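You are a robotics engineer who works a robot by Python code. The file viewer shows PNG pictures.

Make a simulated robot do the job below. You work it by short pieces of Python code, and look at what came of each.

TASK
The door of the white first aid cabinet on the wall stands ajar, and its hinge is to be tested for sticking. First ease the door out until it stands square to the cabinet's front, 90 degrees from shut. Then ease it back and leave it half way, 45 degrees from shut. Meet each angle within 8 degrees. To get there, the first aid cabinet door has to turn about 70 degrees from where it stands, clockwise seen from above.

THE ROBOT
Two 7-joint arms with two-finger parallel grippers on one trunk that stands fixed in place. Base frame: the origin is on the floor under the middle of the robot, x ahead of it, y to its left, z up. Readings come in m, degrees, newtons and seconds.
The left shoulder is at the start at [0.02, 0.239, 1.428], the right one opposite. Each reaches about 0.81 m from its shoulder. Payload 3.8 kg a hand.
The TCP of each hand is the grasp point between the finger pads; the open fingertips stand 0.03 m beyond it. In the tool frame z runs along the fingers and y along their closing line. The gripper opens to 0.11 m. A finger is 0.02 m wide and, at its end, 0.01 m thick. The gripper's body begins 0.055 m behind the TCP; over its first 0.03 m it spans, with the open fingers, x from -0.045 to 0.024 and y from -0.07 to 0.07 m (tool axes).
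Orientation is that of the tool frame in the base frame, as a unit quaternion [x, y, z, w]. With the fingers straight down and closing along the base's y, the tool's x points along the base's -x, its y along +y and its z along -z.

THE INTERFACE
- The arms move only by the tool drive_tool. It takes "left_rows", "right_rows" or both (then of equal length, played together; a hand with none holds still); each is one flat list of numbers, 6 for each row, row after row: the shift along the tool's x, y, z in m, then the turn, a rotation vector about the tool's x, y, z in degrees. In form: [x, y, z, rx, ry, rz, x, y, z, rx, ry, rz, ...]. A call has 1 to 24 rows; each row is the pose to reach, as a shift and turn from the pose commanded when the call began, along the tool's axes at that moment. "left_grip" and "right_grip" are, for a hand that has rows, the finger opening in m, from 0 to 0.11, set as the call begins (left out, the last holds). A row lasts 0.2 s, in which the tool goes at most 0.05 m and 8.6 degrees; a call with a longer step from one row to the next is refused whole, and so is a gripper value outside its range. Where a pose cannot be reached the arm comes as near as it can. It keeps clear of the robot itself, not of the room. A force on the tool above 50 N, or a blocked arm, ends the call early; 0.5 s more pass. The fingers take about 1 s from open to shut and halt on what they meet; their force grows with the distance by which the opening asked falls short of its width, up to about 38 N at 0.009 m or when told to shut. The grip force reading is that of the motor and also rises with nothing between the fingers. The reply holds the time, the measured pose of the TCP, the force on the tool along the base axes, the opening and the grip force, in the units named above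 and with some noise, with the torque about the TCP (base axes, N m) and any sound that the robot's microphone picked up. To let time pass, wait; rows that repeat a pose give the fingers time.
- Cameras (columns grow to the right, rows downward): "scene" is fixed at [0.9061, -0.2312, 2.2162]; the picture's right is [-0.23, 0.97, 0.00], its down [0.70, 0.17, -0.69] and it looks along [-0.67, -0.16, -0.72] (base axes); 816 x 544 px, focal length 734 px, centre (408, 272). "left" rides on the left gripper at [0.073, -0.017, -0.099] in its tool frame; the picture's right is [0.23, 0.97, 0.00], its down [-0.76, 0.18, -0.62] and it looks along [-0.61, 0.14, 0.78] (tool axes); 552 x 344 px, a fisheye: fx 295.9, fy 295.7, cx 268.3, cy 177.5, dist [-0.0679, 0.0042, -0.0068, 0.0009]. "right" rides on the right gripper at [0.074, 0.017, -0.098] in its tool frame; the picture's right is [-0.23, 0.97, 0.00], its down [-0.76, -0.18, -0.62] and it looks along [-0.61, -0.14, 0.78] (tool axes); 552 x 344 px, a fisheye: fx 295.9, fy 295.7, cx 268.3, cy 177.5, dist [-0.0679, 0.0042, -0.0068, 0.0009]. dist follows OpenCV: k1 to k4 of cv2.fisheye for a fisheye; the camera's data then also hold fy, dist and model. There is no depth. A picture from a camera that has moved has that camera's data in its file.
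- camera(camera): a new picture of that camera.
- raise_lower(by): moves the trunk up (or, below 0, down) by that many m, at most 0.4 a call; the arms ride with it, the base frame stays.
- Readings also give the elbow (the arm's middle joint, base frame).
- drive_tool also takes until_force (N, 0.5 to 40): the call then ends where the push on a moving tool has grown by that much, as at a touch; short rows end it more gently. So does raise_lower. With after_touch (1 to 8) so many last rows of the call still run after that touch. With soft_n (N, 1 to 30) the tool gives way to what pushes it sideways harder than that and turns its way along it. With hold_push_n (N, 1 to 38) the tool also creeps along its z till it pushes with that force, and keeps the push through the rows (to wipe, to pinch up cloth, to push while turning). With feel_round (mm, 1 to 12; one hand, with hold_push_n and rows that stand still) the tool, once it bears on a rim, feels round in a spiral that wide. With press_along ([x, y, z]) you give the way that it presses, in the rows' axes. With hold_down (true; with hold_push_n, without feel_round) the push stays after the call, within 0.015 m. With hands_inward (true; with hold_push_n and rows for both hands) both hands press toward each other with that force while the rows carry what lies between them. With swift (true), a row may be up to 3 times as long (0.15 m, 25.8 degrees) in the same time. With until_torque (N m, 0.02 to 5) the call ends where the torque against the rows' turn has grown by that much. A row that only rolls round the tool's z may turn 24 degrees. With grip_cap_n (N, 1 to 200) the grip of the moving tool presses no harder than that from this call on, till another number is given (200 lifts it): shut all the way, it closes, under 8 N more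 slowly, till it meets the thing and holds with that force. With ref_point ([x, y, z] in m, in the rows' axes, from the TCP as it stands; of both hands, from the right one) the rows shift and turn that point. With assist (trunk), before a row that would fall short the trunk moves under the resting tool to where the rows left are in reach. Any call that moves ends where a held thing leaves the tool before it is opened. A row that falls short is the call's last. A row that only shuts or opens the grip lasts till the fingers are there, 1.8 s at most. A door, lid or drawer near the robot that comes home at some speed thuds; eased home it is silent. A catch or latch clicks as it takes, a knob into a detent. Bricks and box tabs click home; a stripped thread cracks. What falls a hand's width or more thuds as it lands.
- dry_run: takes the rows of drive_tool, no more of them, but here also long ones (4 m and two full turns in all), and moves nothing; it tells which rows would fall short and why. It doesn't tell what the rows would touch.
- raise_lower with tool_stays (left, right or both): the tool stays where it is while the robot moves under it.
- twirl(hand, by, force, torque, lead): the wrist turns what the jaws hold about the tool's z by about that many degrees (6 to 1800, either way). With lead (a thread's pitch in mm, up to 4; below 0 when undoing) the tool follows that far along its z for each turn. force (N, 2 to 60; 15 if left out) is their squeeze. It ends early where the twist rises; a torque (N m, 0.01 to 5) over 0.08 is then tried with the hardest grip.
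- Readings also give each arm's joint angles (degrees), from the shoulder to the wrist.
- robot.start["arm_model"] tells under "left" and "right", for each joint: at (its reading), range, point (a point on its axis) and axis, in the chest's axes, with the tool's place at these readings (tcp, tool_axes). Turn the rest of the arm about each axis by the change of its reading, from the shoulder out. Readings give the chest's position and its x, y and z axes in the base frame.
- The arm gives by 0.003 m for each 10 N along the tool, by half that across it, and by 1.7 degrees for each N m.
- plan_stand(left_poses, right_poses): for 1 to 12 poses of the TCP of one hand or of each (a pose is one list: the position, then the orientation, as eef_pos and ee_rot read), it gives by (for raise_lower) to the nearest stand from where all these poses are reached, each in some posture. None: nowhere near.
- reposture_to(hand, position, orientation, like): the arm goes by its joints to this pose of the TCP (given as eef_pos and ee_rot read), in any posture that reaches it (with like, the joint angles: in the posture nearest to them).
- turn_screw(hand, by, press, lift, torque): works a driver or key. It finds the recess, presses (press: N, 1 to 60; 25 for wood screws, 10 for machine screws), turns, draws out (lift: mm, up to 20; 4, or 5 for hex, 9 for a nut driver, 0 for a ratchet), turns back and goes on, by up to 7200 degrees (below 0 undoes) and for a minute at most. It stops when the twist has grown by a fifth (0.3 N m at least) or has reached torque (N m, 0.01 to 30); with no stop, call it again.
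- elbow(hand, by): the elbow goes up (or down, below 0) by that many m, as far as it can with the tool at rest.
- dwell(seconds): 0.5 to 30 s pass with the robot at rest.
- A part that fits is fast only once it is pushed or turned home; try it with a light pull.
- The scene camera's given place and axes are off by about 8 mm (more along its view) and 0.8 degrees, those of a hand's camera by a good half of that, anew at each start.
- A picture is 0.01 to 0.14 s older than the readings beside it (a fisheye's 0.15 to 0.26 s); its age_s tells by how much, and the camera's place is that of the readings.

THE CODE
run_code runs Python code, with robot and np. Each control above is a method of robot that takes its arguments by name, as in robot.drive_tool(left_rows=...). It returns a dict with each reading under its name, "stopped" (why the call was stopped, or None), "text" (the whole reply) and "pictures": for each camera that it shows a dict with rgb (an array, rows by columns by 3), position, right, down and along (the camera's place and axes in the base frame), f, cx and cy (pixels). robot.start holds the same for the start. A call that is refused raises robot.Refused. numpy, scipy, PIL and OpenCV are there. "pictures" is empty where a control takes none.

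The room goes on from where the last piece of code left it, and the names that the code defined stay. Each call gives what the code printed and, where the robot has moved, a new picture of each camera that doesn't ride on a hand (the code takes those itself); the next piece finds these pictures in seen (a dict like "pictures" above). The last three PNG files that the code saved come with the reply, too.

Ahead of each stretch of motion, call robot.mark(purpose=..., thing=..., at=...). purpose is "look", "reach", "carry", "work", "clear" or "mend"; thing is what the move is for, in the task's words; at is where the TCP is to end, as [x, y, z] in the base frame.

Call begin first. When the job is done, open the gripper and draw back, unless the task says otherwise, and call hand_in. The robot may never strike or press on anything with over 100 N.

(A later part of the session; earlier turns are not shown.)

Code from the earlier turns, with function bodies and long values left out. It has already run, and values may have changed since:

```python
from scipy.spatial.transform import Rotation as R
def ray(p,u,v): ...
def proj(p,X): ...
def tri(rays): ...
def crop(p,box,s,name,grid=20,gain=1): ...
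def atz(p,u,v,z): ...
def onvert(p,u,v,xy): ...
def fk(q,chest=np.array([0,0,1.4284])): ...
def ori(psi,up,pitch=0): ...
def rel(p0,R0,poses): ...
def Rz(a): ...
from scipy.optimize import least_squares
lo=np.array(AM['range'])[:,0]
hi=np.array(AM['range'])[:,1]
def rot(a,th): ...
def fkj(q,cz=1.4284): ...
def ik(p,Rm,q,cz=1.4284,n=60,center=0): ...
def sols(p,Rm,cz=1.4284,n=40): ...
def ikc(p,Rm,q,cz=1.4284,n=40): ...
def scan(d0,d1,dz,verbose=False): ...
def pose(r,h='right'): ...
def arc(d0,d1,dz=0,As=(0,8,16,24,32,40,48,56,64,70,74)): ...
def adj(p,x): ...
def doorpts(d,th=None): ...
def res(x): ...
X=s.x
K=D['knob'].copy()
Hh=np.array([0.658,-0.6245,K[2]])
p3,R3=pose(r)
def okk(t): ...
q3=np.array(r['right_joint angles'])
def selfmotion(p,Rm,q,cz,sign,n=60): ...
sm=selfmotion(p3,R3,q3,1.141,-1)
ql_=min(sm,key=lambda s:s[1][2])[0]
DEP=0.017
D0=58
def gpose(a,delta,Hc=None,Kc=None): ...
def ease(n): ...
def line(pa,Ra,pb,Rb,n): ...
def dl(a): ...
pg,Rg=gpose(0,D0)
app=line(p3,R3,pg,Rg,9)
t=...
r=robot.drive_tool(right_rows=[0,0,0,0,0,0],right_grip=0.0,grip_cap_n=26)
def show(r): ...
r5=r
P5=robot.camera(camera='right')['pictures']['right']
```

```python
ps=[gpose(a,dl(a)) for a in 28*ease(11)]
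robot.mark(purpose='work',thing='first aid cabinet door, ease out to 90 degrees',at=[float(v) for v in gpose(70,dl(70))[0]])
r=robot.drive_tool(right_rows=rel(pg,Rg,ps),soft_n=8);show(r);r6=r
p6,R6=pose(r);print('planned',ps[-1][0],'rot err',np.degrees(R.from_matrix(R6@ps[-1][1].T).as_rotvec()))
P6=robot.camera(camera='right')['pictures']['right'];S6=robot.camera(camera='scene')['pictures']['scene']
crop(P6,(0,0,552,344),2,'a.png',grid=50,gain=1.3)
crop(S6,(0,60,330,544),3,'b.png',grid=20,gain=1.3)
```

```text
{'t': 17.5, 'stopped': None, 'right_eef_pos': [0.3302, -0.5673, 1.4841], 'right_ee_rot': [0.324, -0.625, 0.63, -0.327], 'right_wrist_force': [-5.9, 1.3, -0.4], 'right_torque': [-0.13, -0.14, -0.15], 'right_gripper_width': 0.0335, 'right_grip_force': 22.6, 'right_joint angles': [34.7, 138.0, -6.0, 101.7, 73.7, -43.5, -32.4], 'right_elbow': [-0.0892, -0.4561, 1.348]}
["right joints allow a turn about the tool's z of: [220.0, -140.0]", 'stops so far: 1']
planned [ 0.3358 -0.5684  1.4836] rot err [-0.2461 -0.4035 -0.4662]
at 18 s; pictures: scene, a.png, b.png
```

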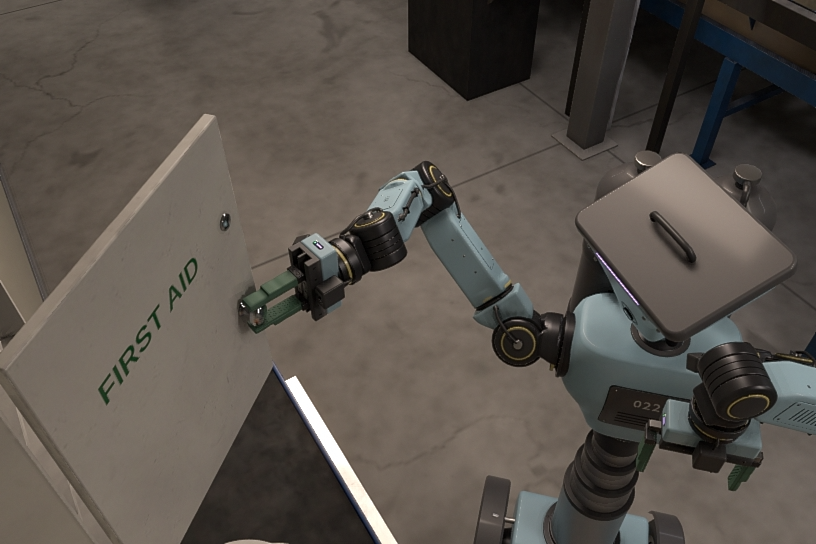

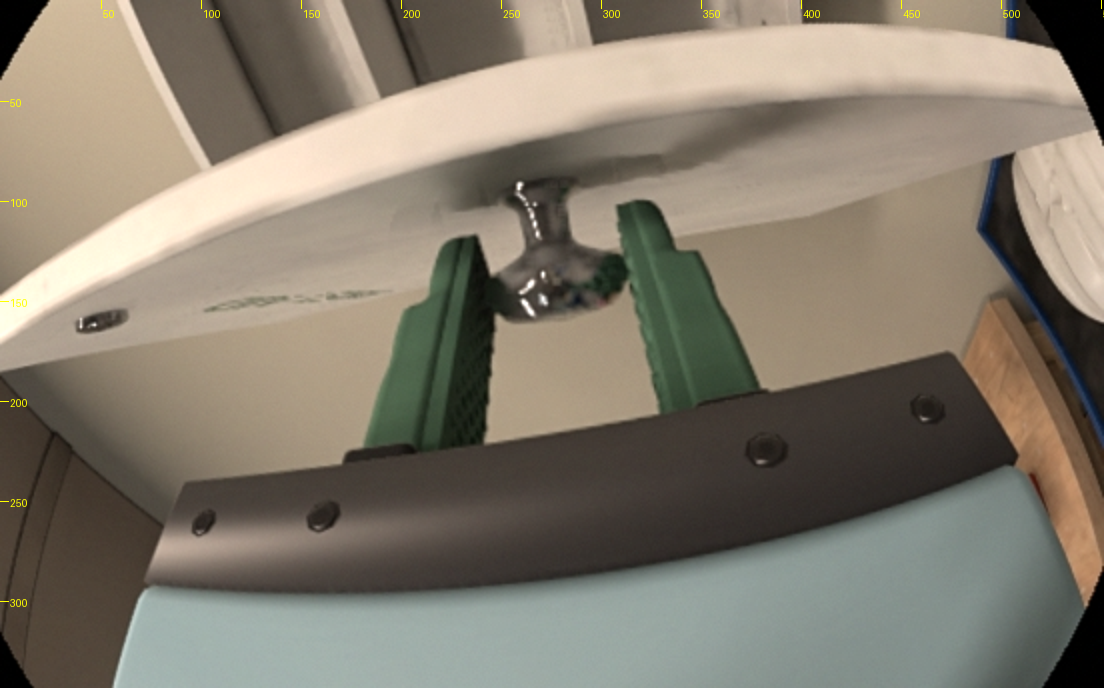

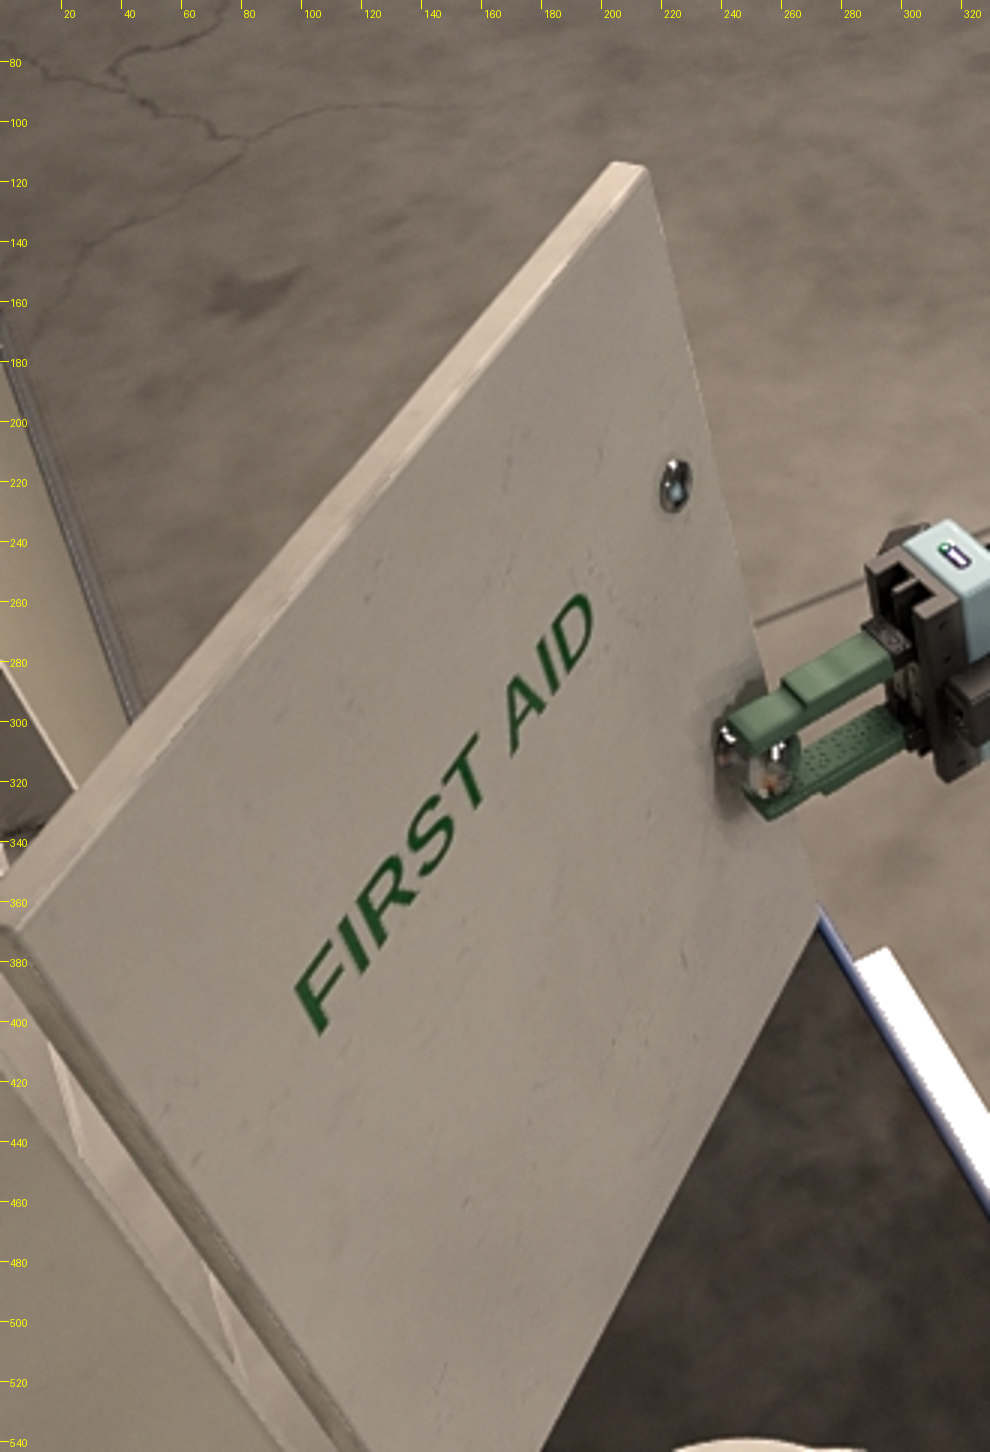

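```python
def fitdoor(S,ob,free=True):
    q=adj(S,X[:6])
    def f(x):
        d=X[18:31].copy();d[2]=x[0];d[0]+=x[1];d[1]+=x[2];Dd=doorpts(d)
        return np.r_[np.concatenate([proj(q,Dd[k])-uv for k,uv in ob.items()]),x[1:]/0.01]
    s=least_squares(f,[170,0,0],x_scale=[1,.001,.001]);return s.x,s.fun.round(1)
x6,f6=fitdoor(S6,dict(tf=(215.5,115.5),lock=(225,221.5),F=(106.5,404),bf=(273,366),th=(5,370)));print(x6,f6,'open',225.3-x6[0])
p5,R5=pose(r5);k5=p5+DEP*R5[:,2];k6=p6+DEP*R6[:,2]
for Hc in ([.658,-.6245],[.6547,-.6174],[.654,-.6155]):
    a=k5[:2]-Hc;b=k6[:2]-Hc;print(Hc,np.linalg.norm(a),np.linalg.norm(b),np.degrees(np.arctan2(a[1],a[0])-np.arctan2(b[1],b[0]))%360)
a6=X[20]-x6[0];print('turned',a6)
H2=np.array([.654,-.616,k6[2]])
def seg(p_now,R_now,a_now,a_list,dfun,fix=np.zeros(3)):
    k=p_now+DEP*R_now[:,2];out=[]
    for i,a in enumerate(a_list):
        Rm=Rz(-(a-a_now)+dfun(a)-dfun(a_now))@R_now
        kk=H2+Rz(-(a-a_now))@(k-H2)
        out.append((kk-DEP*Rm[:,2]+fix*min(1,(i+1)/3),Rm))
    return out
for ext in (15,19,22):
  dl2=lambda a: np.clip((a-28)/42,-1,1.2)*ext
  for aend in (70,74):
    ps=seg(p6,R6,a6,a6+(aend-a6)*ease(16),dl2)
    print(ext,aend,robot.dry_run(right_rows=rel(p6,R6,ps))['text'][:140])
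```

```text
[177.3159   0.0004   0.0011] [ 0.3  0.1 -0.1  0.1 -0.8  0.3  0.4 -2.   0.3  0.6  0.   0.1] open 47.98410977484616
[0.658, -0.6245] 0.31249328968676876 0.31746319039974313 28.011792640769215
[0.6547, -0.6174] 0.3118395607915878 0.3132079275323206 28.24965722928215
[0.654, -0.6155] 0.31186841320980263 0.31227437702456046 28.29245409161922
turned 27.99786892322558
15 70 every row is in reach
15 74 right hand would fall short: row 15, 16 (row 15: joint 2, 6 at its end (1 is at the shoulder); short by 0.004 m and 1.0 degrees; another pos
19 70 every row is in reach
19 74 every row is in reach
22 70 every row is in reach
22 74 every row is in reach
at 18 s; pictures: scene
```

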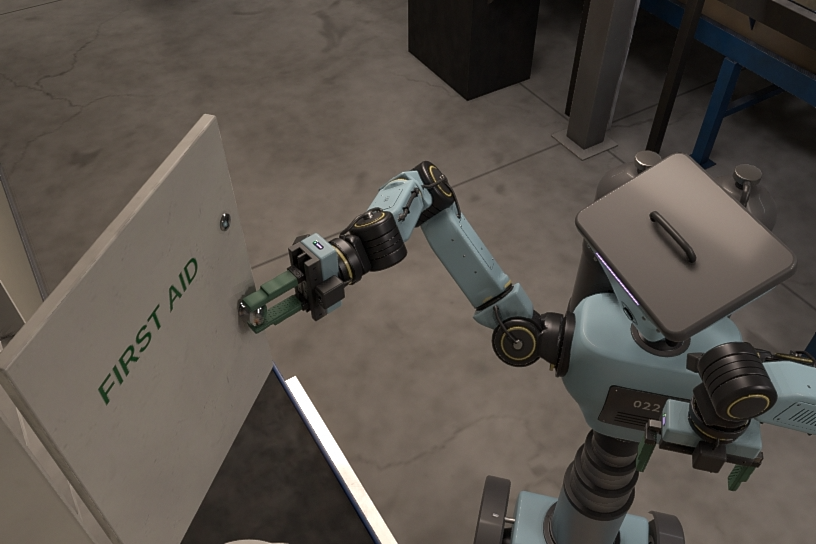

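```python
dl2=lambda a: np.clip((a-28)/42,-1,1.2)*17
ps=seg(p6,R6,a6,a6+(70.1-a6)*ease(16),dl2,fix=np.array([-0.0013,0.0002,0]))
t=robot.dry_run(right_rows=rel(p6,R6,ps))['text'];print(t)
if t.startswith('every'):
    robot.mark(purpose='work',thing='first aid cabinet door, ease out to 90 degrees',at=[float(v) for v in ps[-1][0]])
    r=robot.drive_tool(right_rows=rel(p6,R6,ps));show(r);r7=r
    p7,R7=pose(r);print('planned',ps[-1][0],'rot err',np.degrees(R.from_matrix(R7@ps[-1][1].T).as_rotvec()))
    P7=robot.camera(camera='right')['pictures']['right'];S7=robot.camera(camera='scene')['pictures']['scene']
    crop(P7,(0,0,552,344),2,'a.png',grid=50,gain=1.3)
    crop(S7,(0,160,520,544),3,'b.png',grid=20,gain=1.3)
```

```text
every row is in reach
{'t': 21.1, 'stopped': None, 'right_eef_pos': [0.4437, -0.3632, 1.4841], 'right_ee_rot': [-0.183, 0.683, -0.683, 0.183], 'right_wrist_force': [-0.1, -0.3, -0.3], 'right_torque': [0.08, 0.06, -0.23], 'right_gripper_width': 0.0335, 'right_grip_force': 23.1, 'right_joint angles': [-21.5, 146.9, 56.9, 90.7, 49.5, -106.1, -13.0], 'right_elbow': [0.1376, -0.3933, 1.3971]}
["right joints allow a turn about the tool's z of: [190.0, -160.0]", 'stops so far: 1']
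planned [ 0.4404 -0.3644  1.4841] rot err [0.3944 0.2604 0.2255]
at 21 s; pictures: scene, a.png, b.png
```

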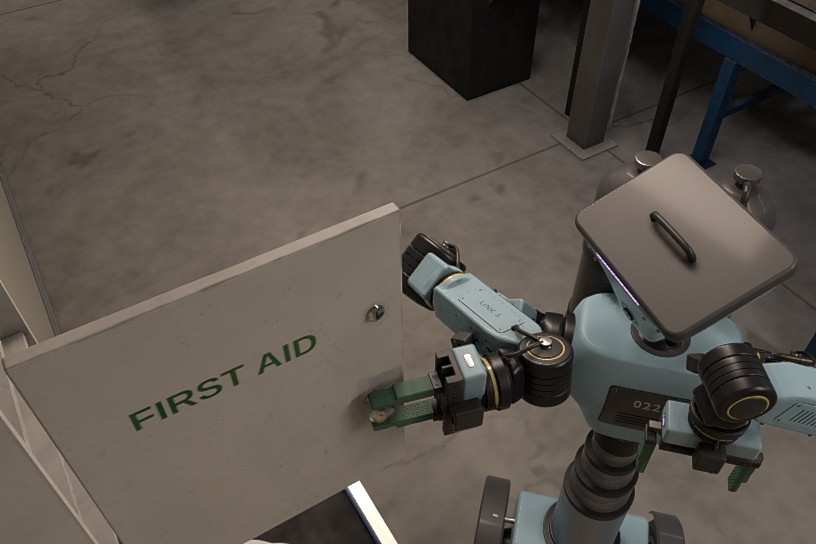

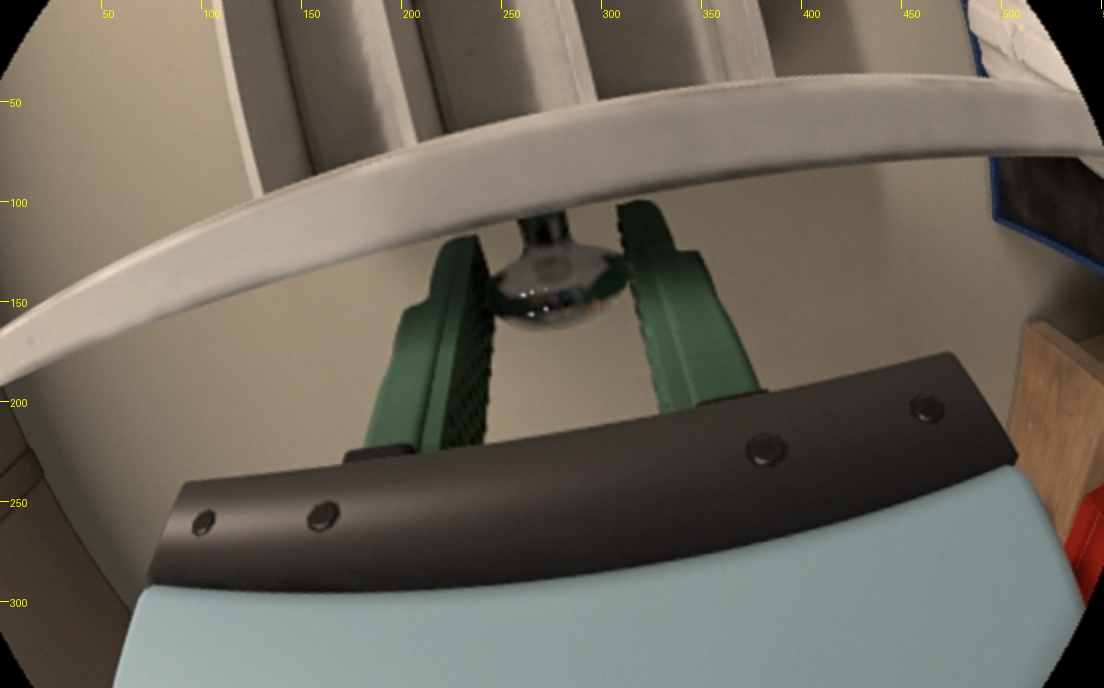

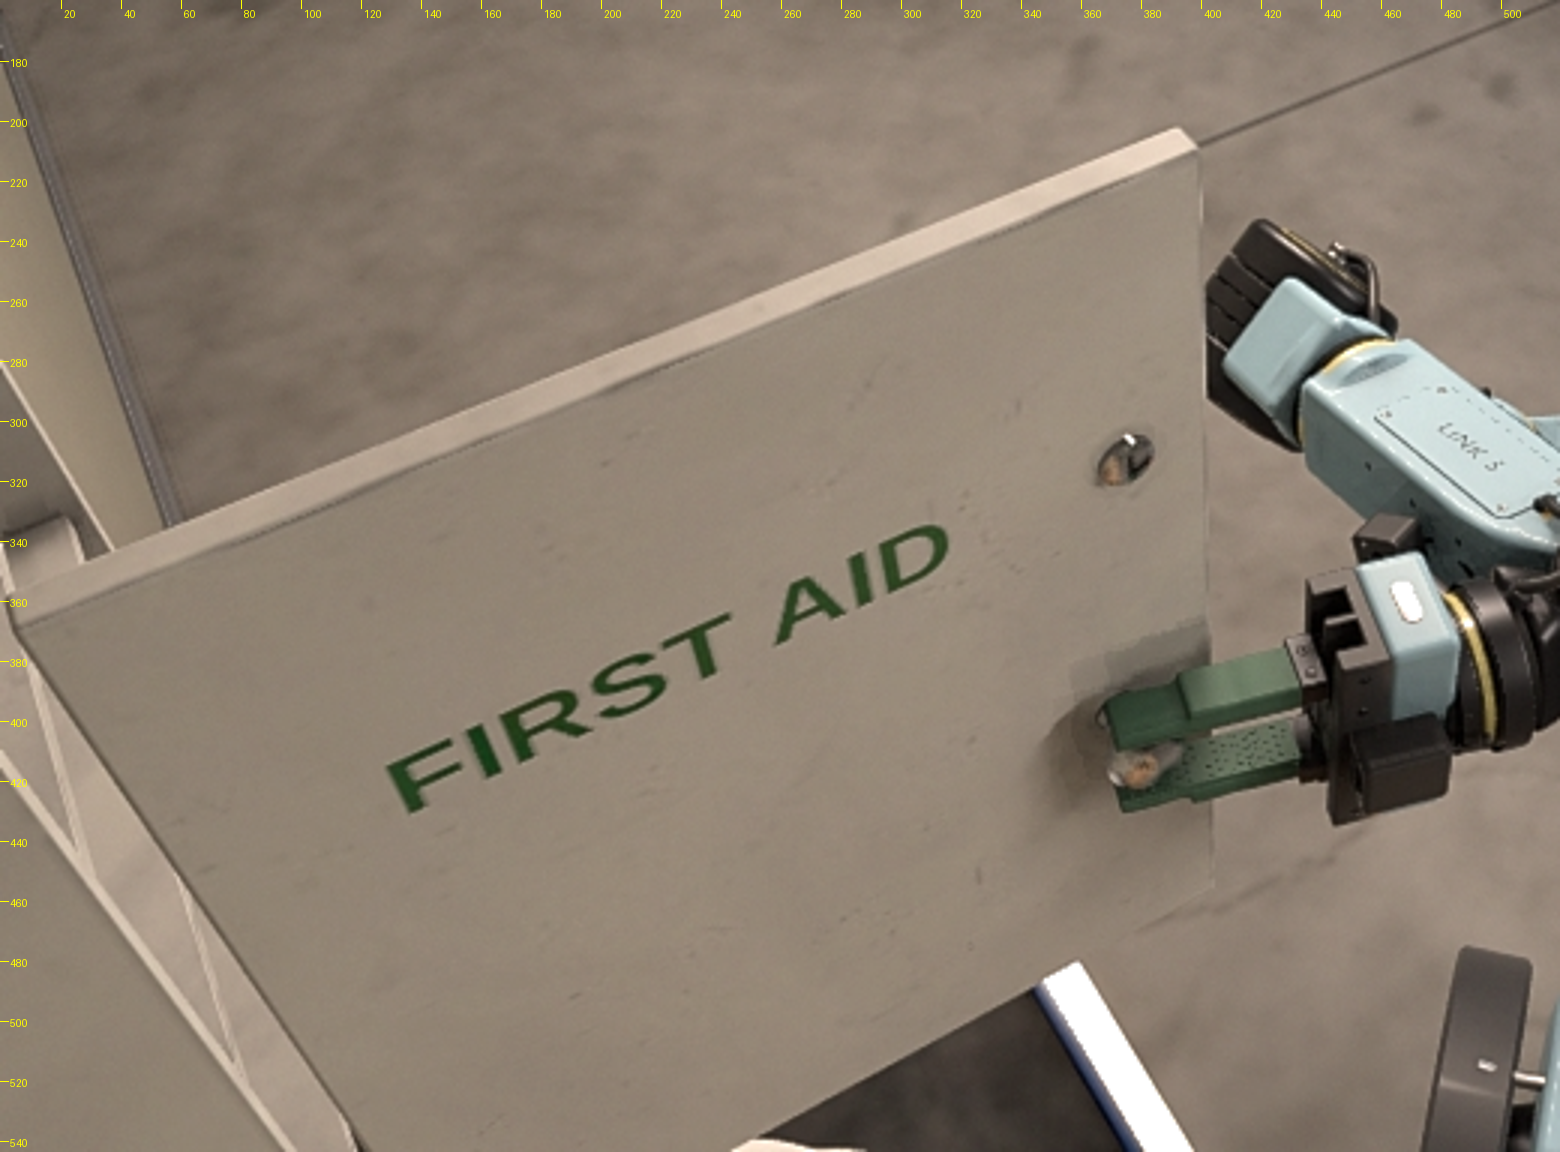

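```python
x7,f7=fitdoor(S7,dict(tf=(399,209),lock=(374.5,312.5),F=(135.5,431),bf=(404.5,455),th=(5,370)));print(x7,f7)
sc7=adj(S7,X[:6])
# wall skirting direction and cabinet top front edge
a=atz(sc7,0,163,0);b=atz(sc7,60,334,0);d=a-b;print('skirting',np.degrees(np.arctan2(d[1],d[0]))%360)
rc7=adj(P7,X[6:12]);a=atz(rc7,106.5,0,X[23]+.002);b=atz(rc7,127,97,X[23]+.002);d=a-b;print('cab top edge',a,b,np.degrees(np.arctan2(d[1],d[0]))%360)
print('open',225-x7[0])
a7=X[20]-x7[0];a_end=X[20]-180.0;print(a7,a_end)
k7=p7+DEP*R7[:,2];print(np.linalg.norm((k7-H2)[:2]),np.linalg.norm((k6-H2)[:2]))
for back in (0,8,17):
    dl3=lambda a: (a-a_end)/(a7-a_end)*back
    ps=seg(p7,R7,a7,a7+(a_end-a7)*ease(17),dl3)
    pe,Re=ps[-1]
    print(back,robot.dry_run(right_rows=rel(p7,R7,ps+[(pe-0.05*Re[:,2]+[0,.02,0],Re),(pe-0.07*Re[:,2]+[0,.06,0],Re)]))['text'][:160])
```

```text
[135.2662   0.0008   0.0012] [ 0.4  1.  -0.3 -0.  -0.1 -1.4 -0.4 -0.6  0.2  1.   0.1  0.1]
skirting 224.94921367724302
cab top edge [ 0.5111 -0.7892  1.7579] [ 0.6542 -0.6455  1.7579] 225.11782844877158
open 89.73376175904968
70.04752090742912 25.313759148379432
0.312096486019003 0.3123362702237662
0 every row is in reach
8 every row is in reach
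17 every row is in reach
at 21 s; pictures: scene
```

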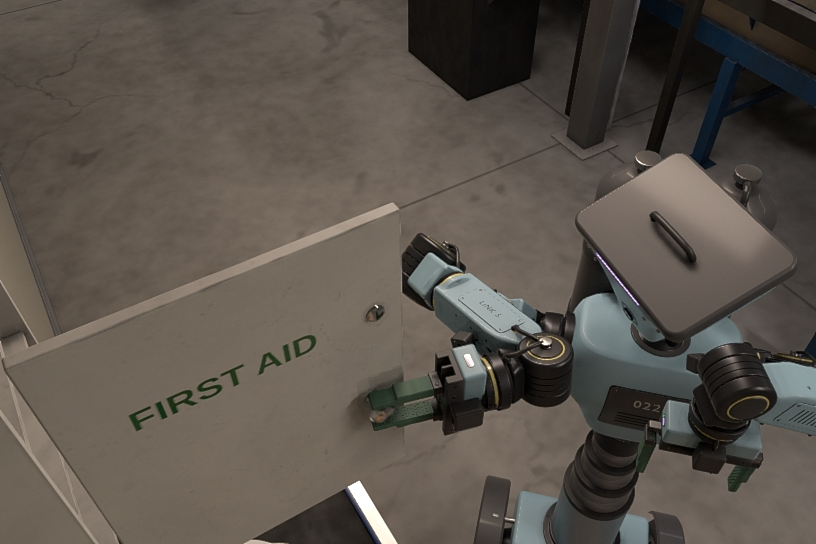

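```python
robot.mark(purpose='work',thing='first aid cabinet door, standing square at 90 degrees',at=[float(v) for v in p7])
r=robot.dwell(seconds=0.8);print(r['right_wrist_force'],r['t'])
dl3=lambda a: (a-a_end)/(a7-a_end)*4
ps=seg(p7,R7,a7,a7+(a_end-a7)*ease(18),dl3)
t=robot.dry_run(right_rows=rel(p7,R7,ps))['text'];print(t)
if t.startswith('every'):
    robot.mark(purpose='work',thing='first aid cabinet door, ease back to 45 degrees',at=[float(v) for v in ps[-1][0]])
    r=robot.drive_tool(right_rows=rel(p7,R7,ps));show(r);r8=r
    p8,R8=pose(r);print('planned',ps[-1][0])
    P8=robot.camera(camera='right')['pictures']['right'];S8=robot.camera(camera='scene')['pictures']['scene']
    crop(P8,(0,0,552,344),2,'a.png',grid=50,gain=1.3)
    crop(S8,(0,60,330,544),3,'b.png',grid=20,gain=1.3)
```

```text
[-1.2, 0.2, 0.1] 21.9
every row is in reach
{'t': 25.9, 'stopped': None, 'right_eef_pos': [0.3274, -0.5868, 1.4847], 'right_ee_rot': [-0.412, 0.575, -0.575, 0.411], 'right_wrist_force': [0.6, 0.9, -3.6], 'right_torque': [-0.04, 0.0, 0.29], 'right_gripper_width': 0.0335, 'right_grip_force': 22.9, 'right_joint angles': [5.7, 98.5, 60.7, 94.0, 69.7, -71.6, -70.7], 'right_elbow': [0.0285, -0.5539, 1.2121]}
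["right joints allow a turn about the tool's z of: [240.0, -100.0]", 'stops so far: 1']
planned [ 0.327  -0.5833  1.4841]
at 26 s; pictures: scene, a.png, b.png
```

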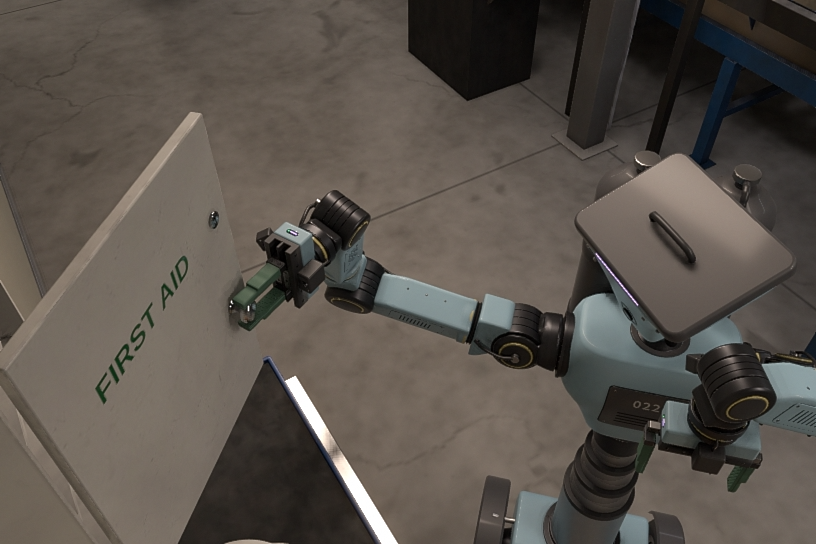

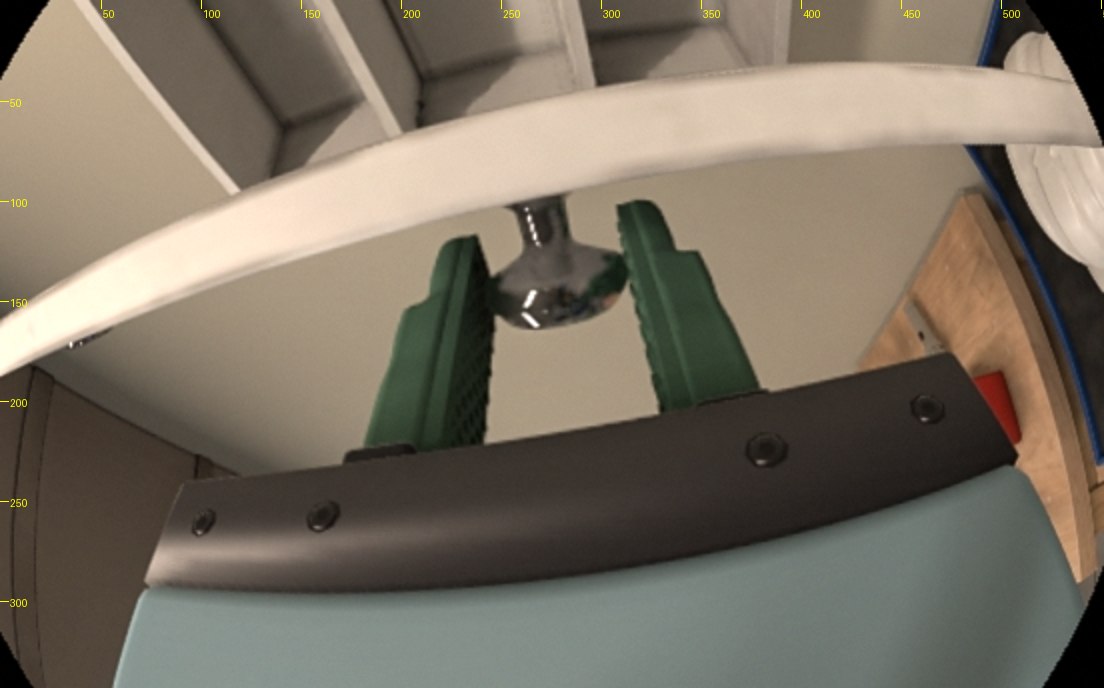

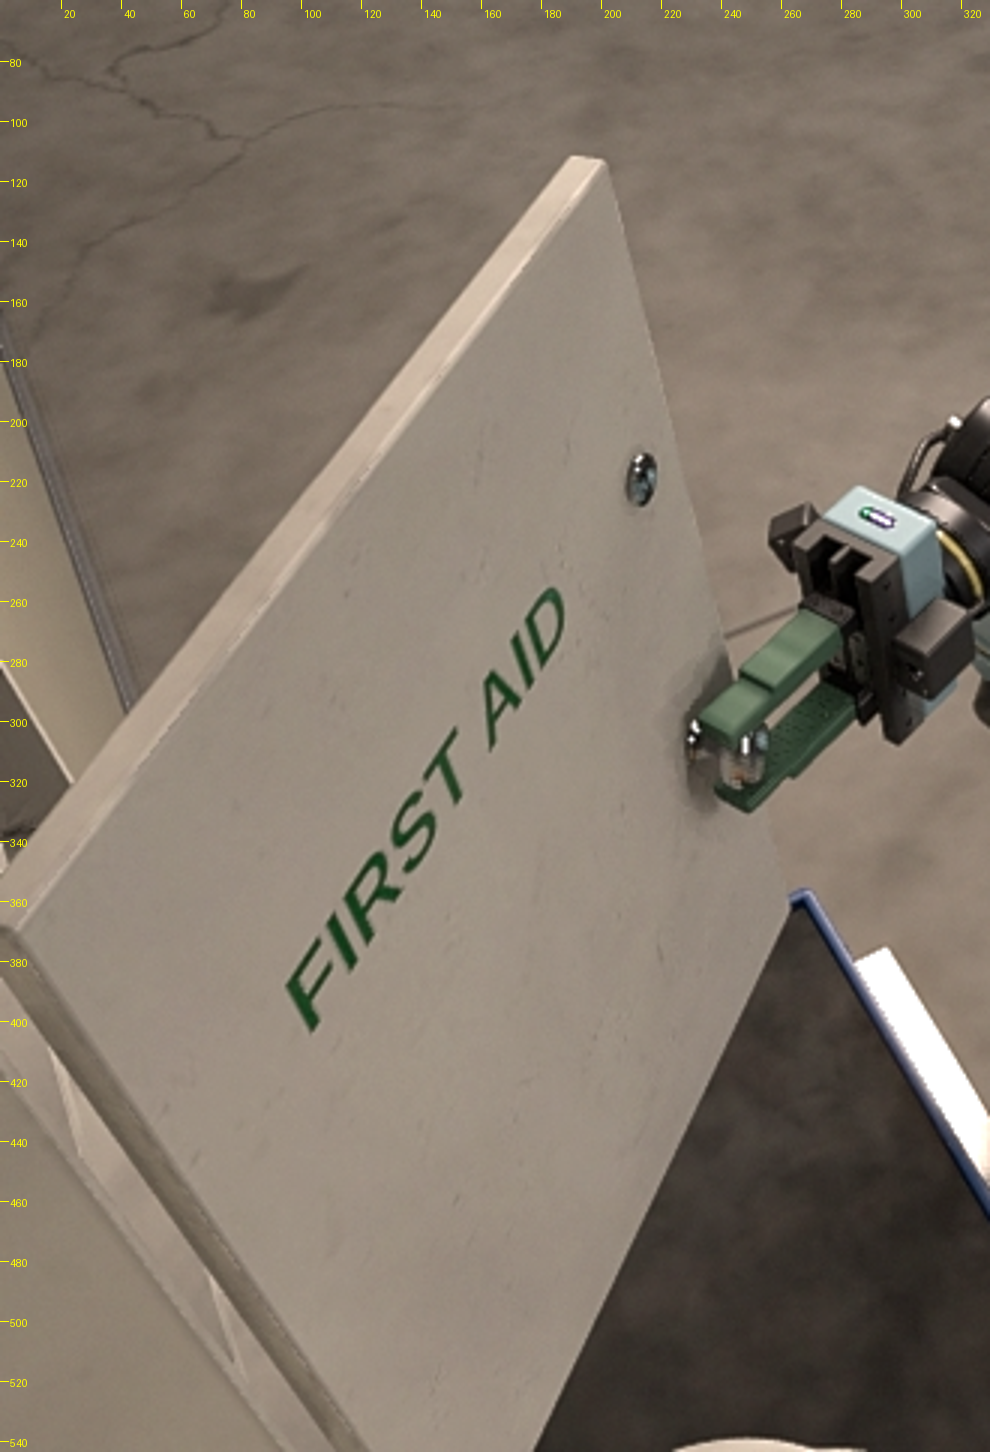

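```python
x8,f8=fitdoor(S8,dict(tf=(201.5,113),lock=(213.5,219),F=(103.5,403),bf=(263.5,362),th=(5,370)));print('open',225-x8[0],f8)
pe=p8-0.085*R8[:,2]+np.array([0,0.055,0])
ps=[(p8,R8)]*2+line(p8,R8,pe,R8,7)
t=robot.dry_run(right_rows=rel(p8,R8,ps))['text'];print(t)
if t.startswith('every') and abs(225-x8[0]-45)<3:
    robot.mark(purpose='clear',thing='knob of the first aid cabinet door',at=[float(v) for v in pe])
    r=robot.drive_tool(right_rows=rel(p8,R8,[(p8,R8)]*3+ps[2:]),right_grip=0.08);show(r)
    S9=robot.camera(camera='scene')['pictures']['scene'];P9=robot.camera(camera='right')['pictures']['right']
    crop(S9,(0,60,400,544),3,'b.png',grid=20,gain=1.3)
    crop(P9,(0,0,552,344),2,'a.png',grid=50,gain=1.3)
```

```text
open 45.020682689685884 [ 0.4  0.1 -0.2  0.1 -0.6  0.2 -0.1 -0.5  0.4  0.1 -0.   0.1]
every row is in reach
{'t': 29.1, 'stopped': None, 'right_eef_pos': [0.2467, -0.5031, 1.485], 'right_ee_rot': [0.411, -0.574, 0.577, -0.411], 'right_wrist_force': [-1.4, -0.1, 0.5], 'right_torque': [-0.04, 0.01, -0.01], 'right_gripper_width': 0.0799, 'right_grip_force': 0.2, 'right_joint angles': [15.1, 98.5, 64.8, 110.1, 71.8, -88.7, -60.3], 'right_elbow': [0.0134, -0.5536, 1.2137]}
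["right joints allow a turn about the tool's z of: [230.0, -110.0]", 'stops so far: 1']
at 29 s; pictures: scene, b.png, a.png
```

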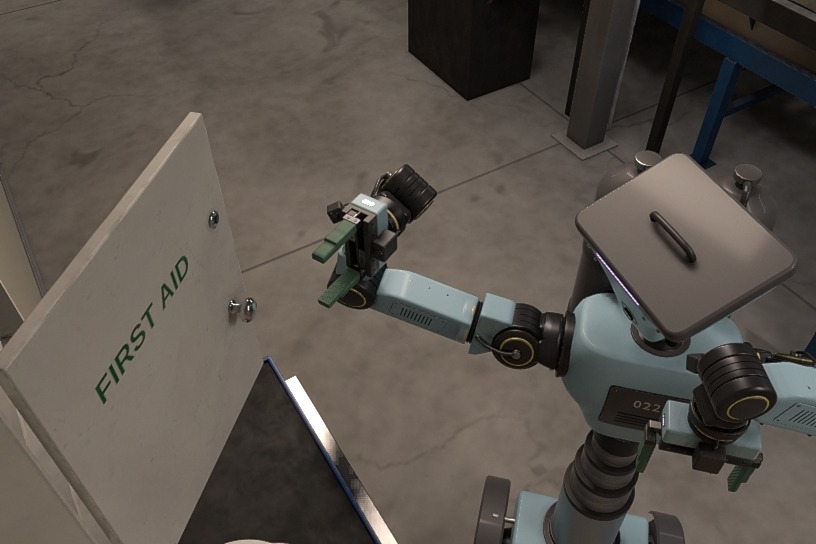

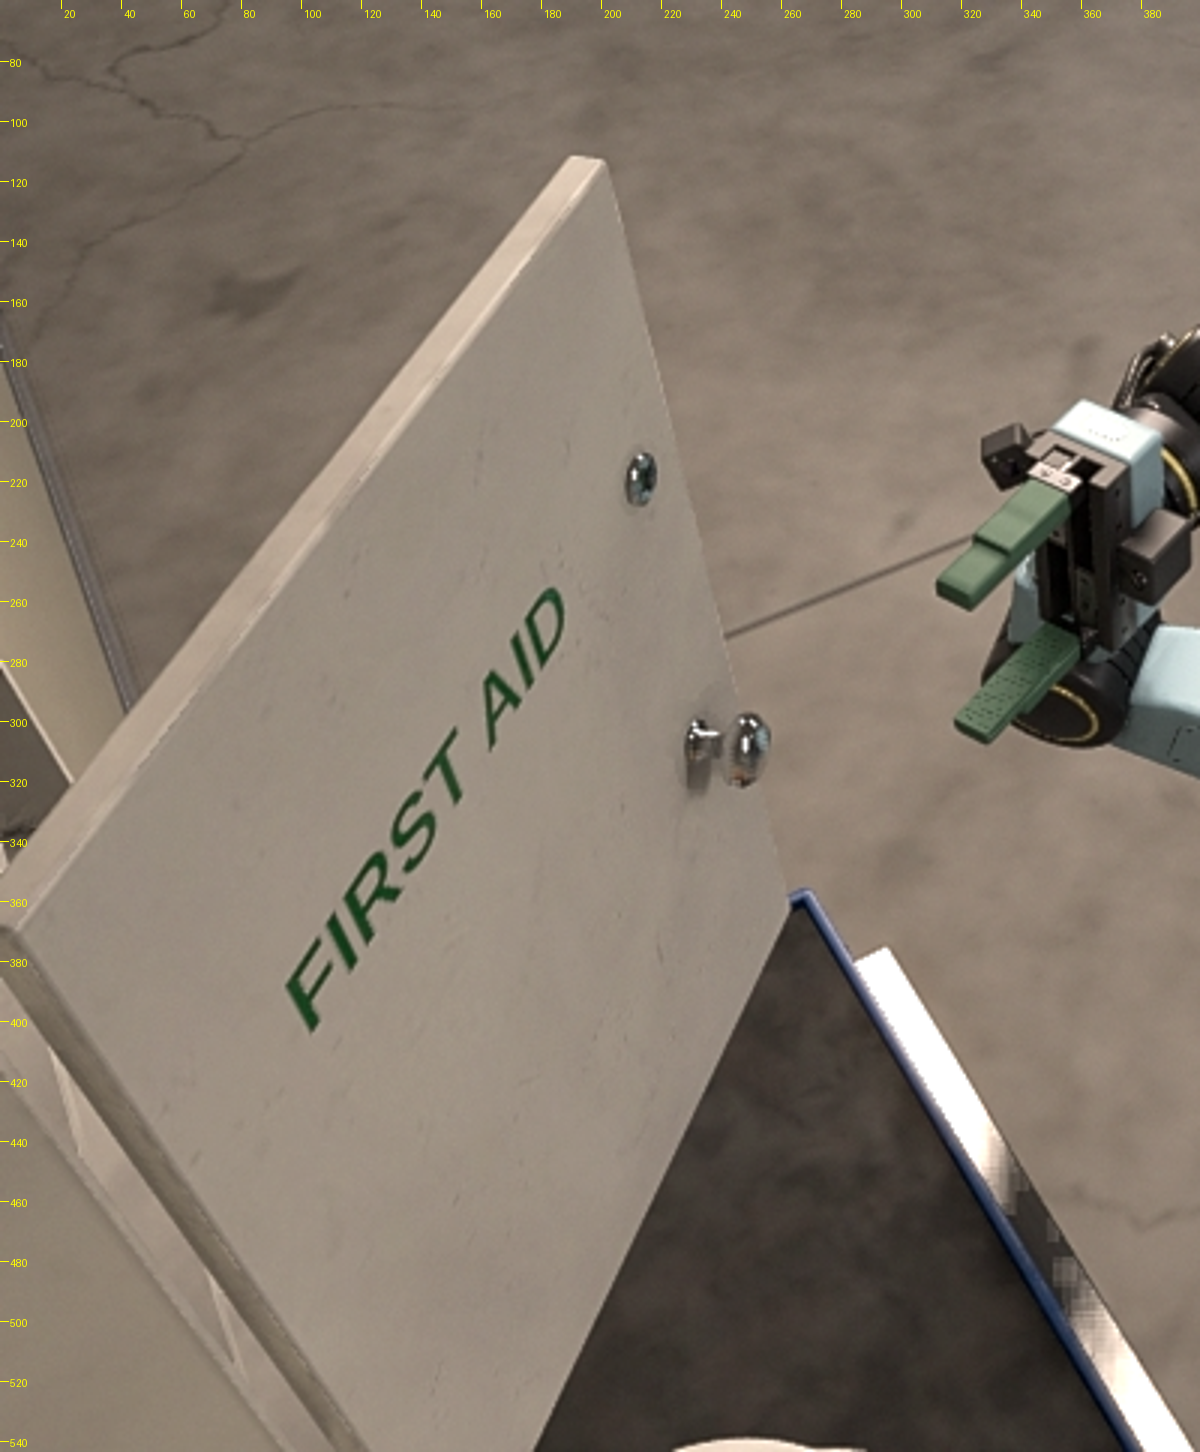

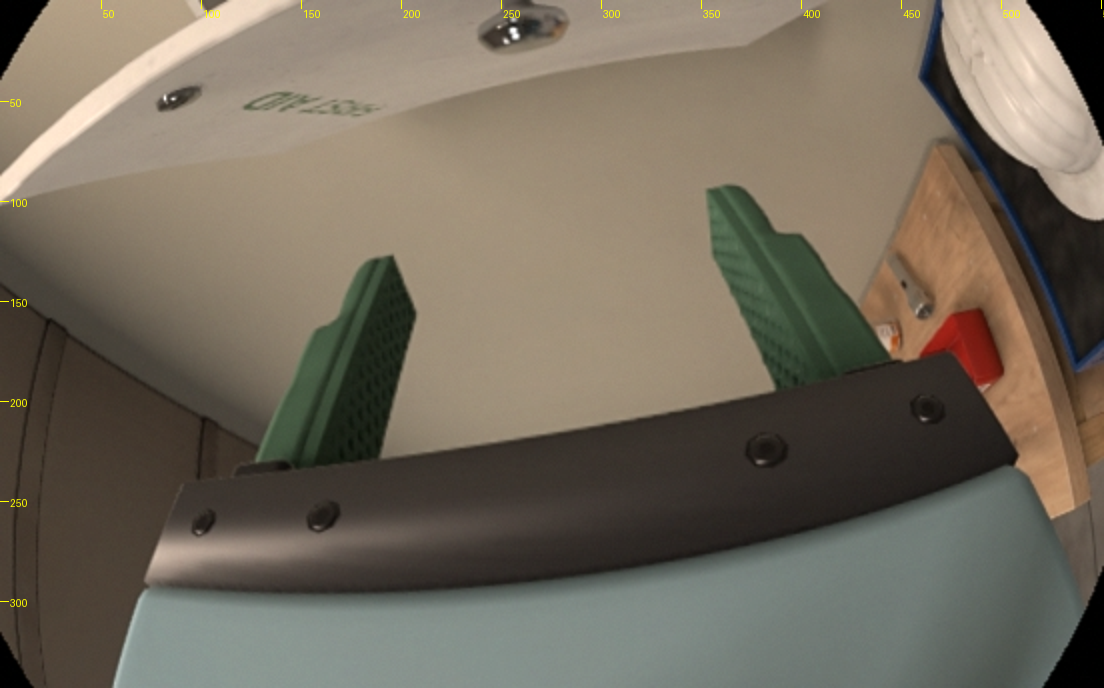

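Request:
hand_in()

```text
Handed in.
```

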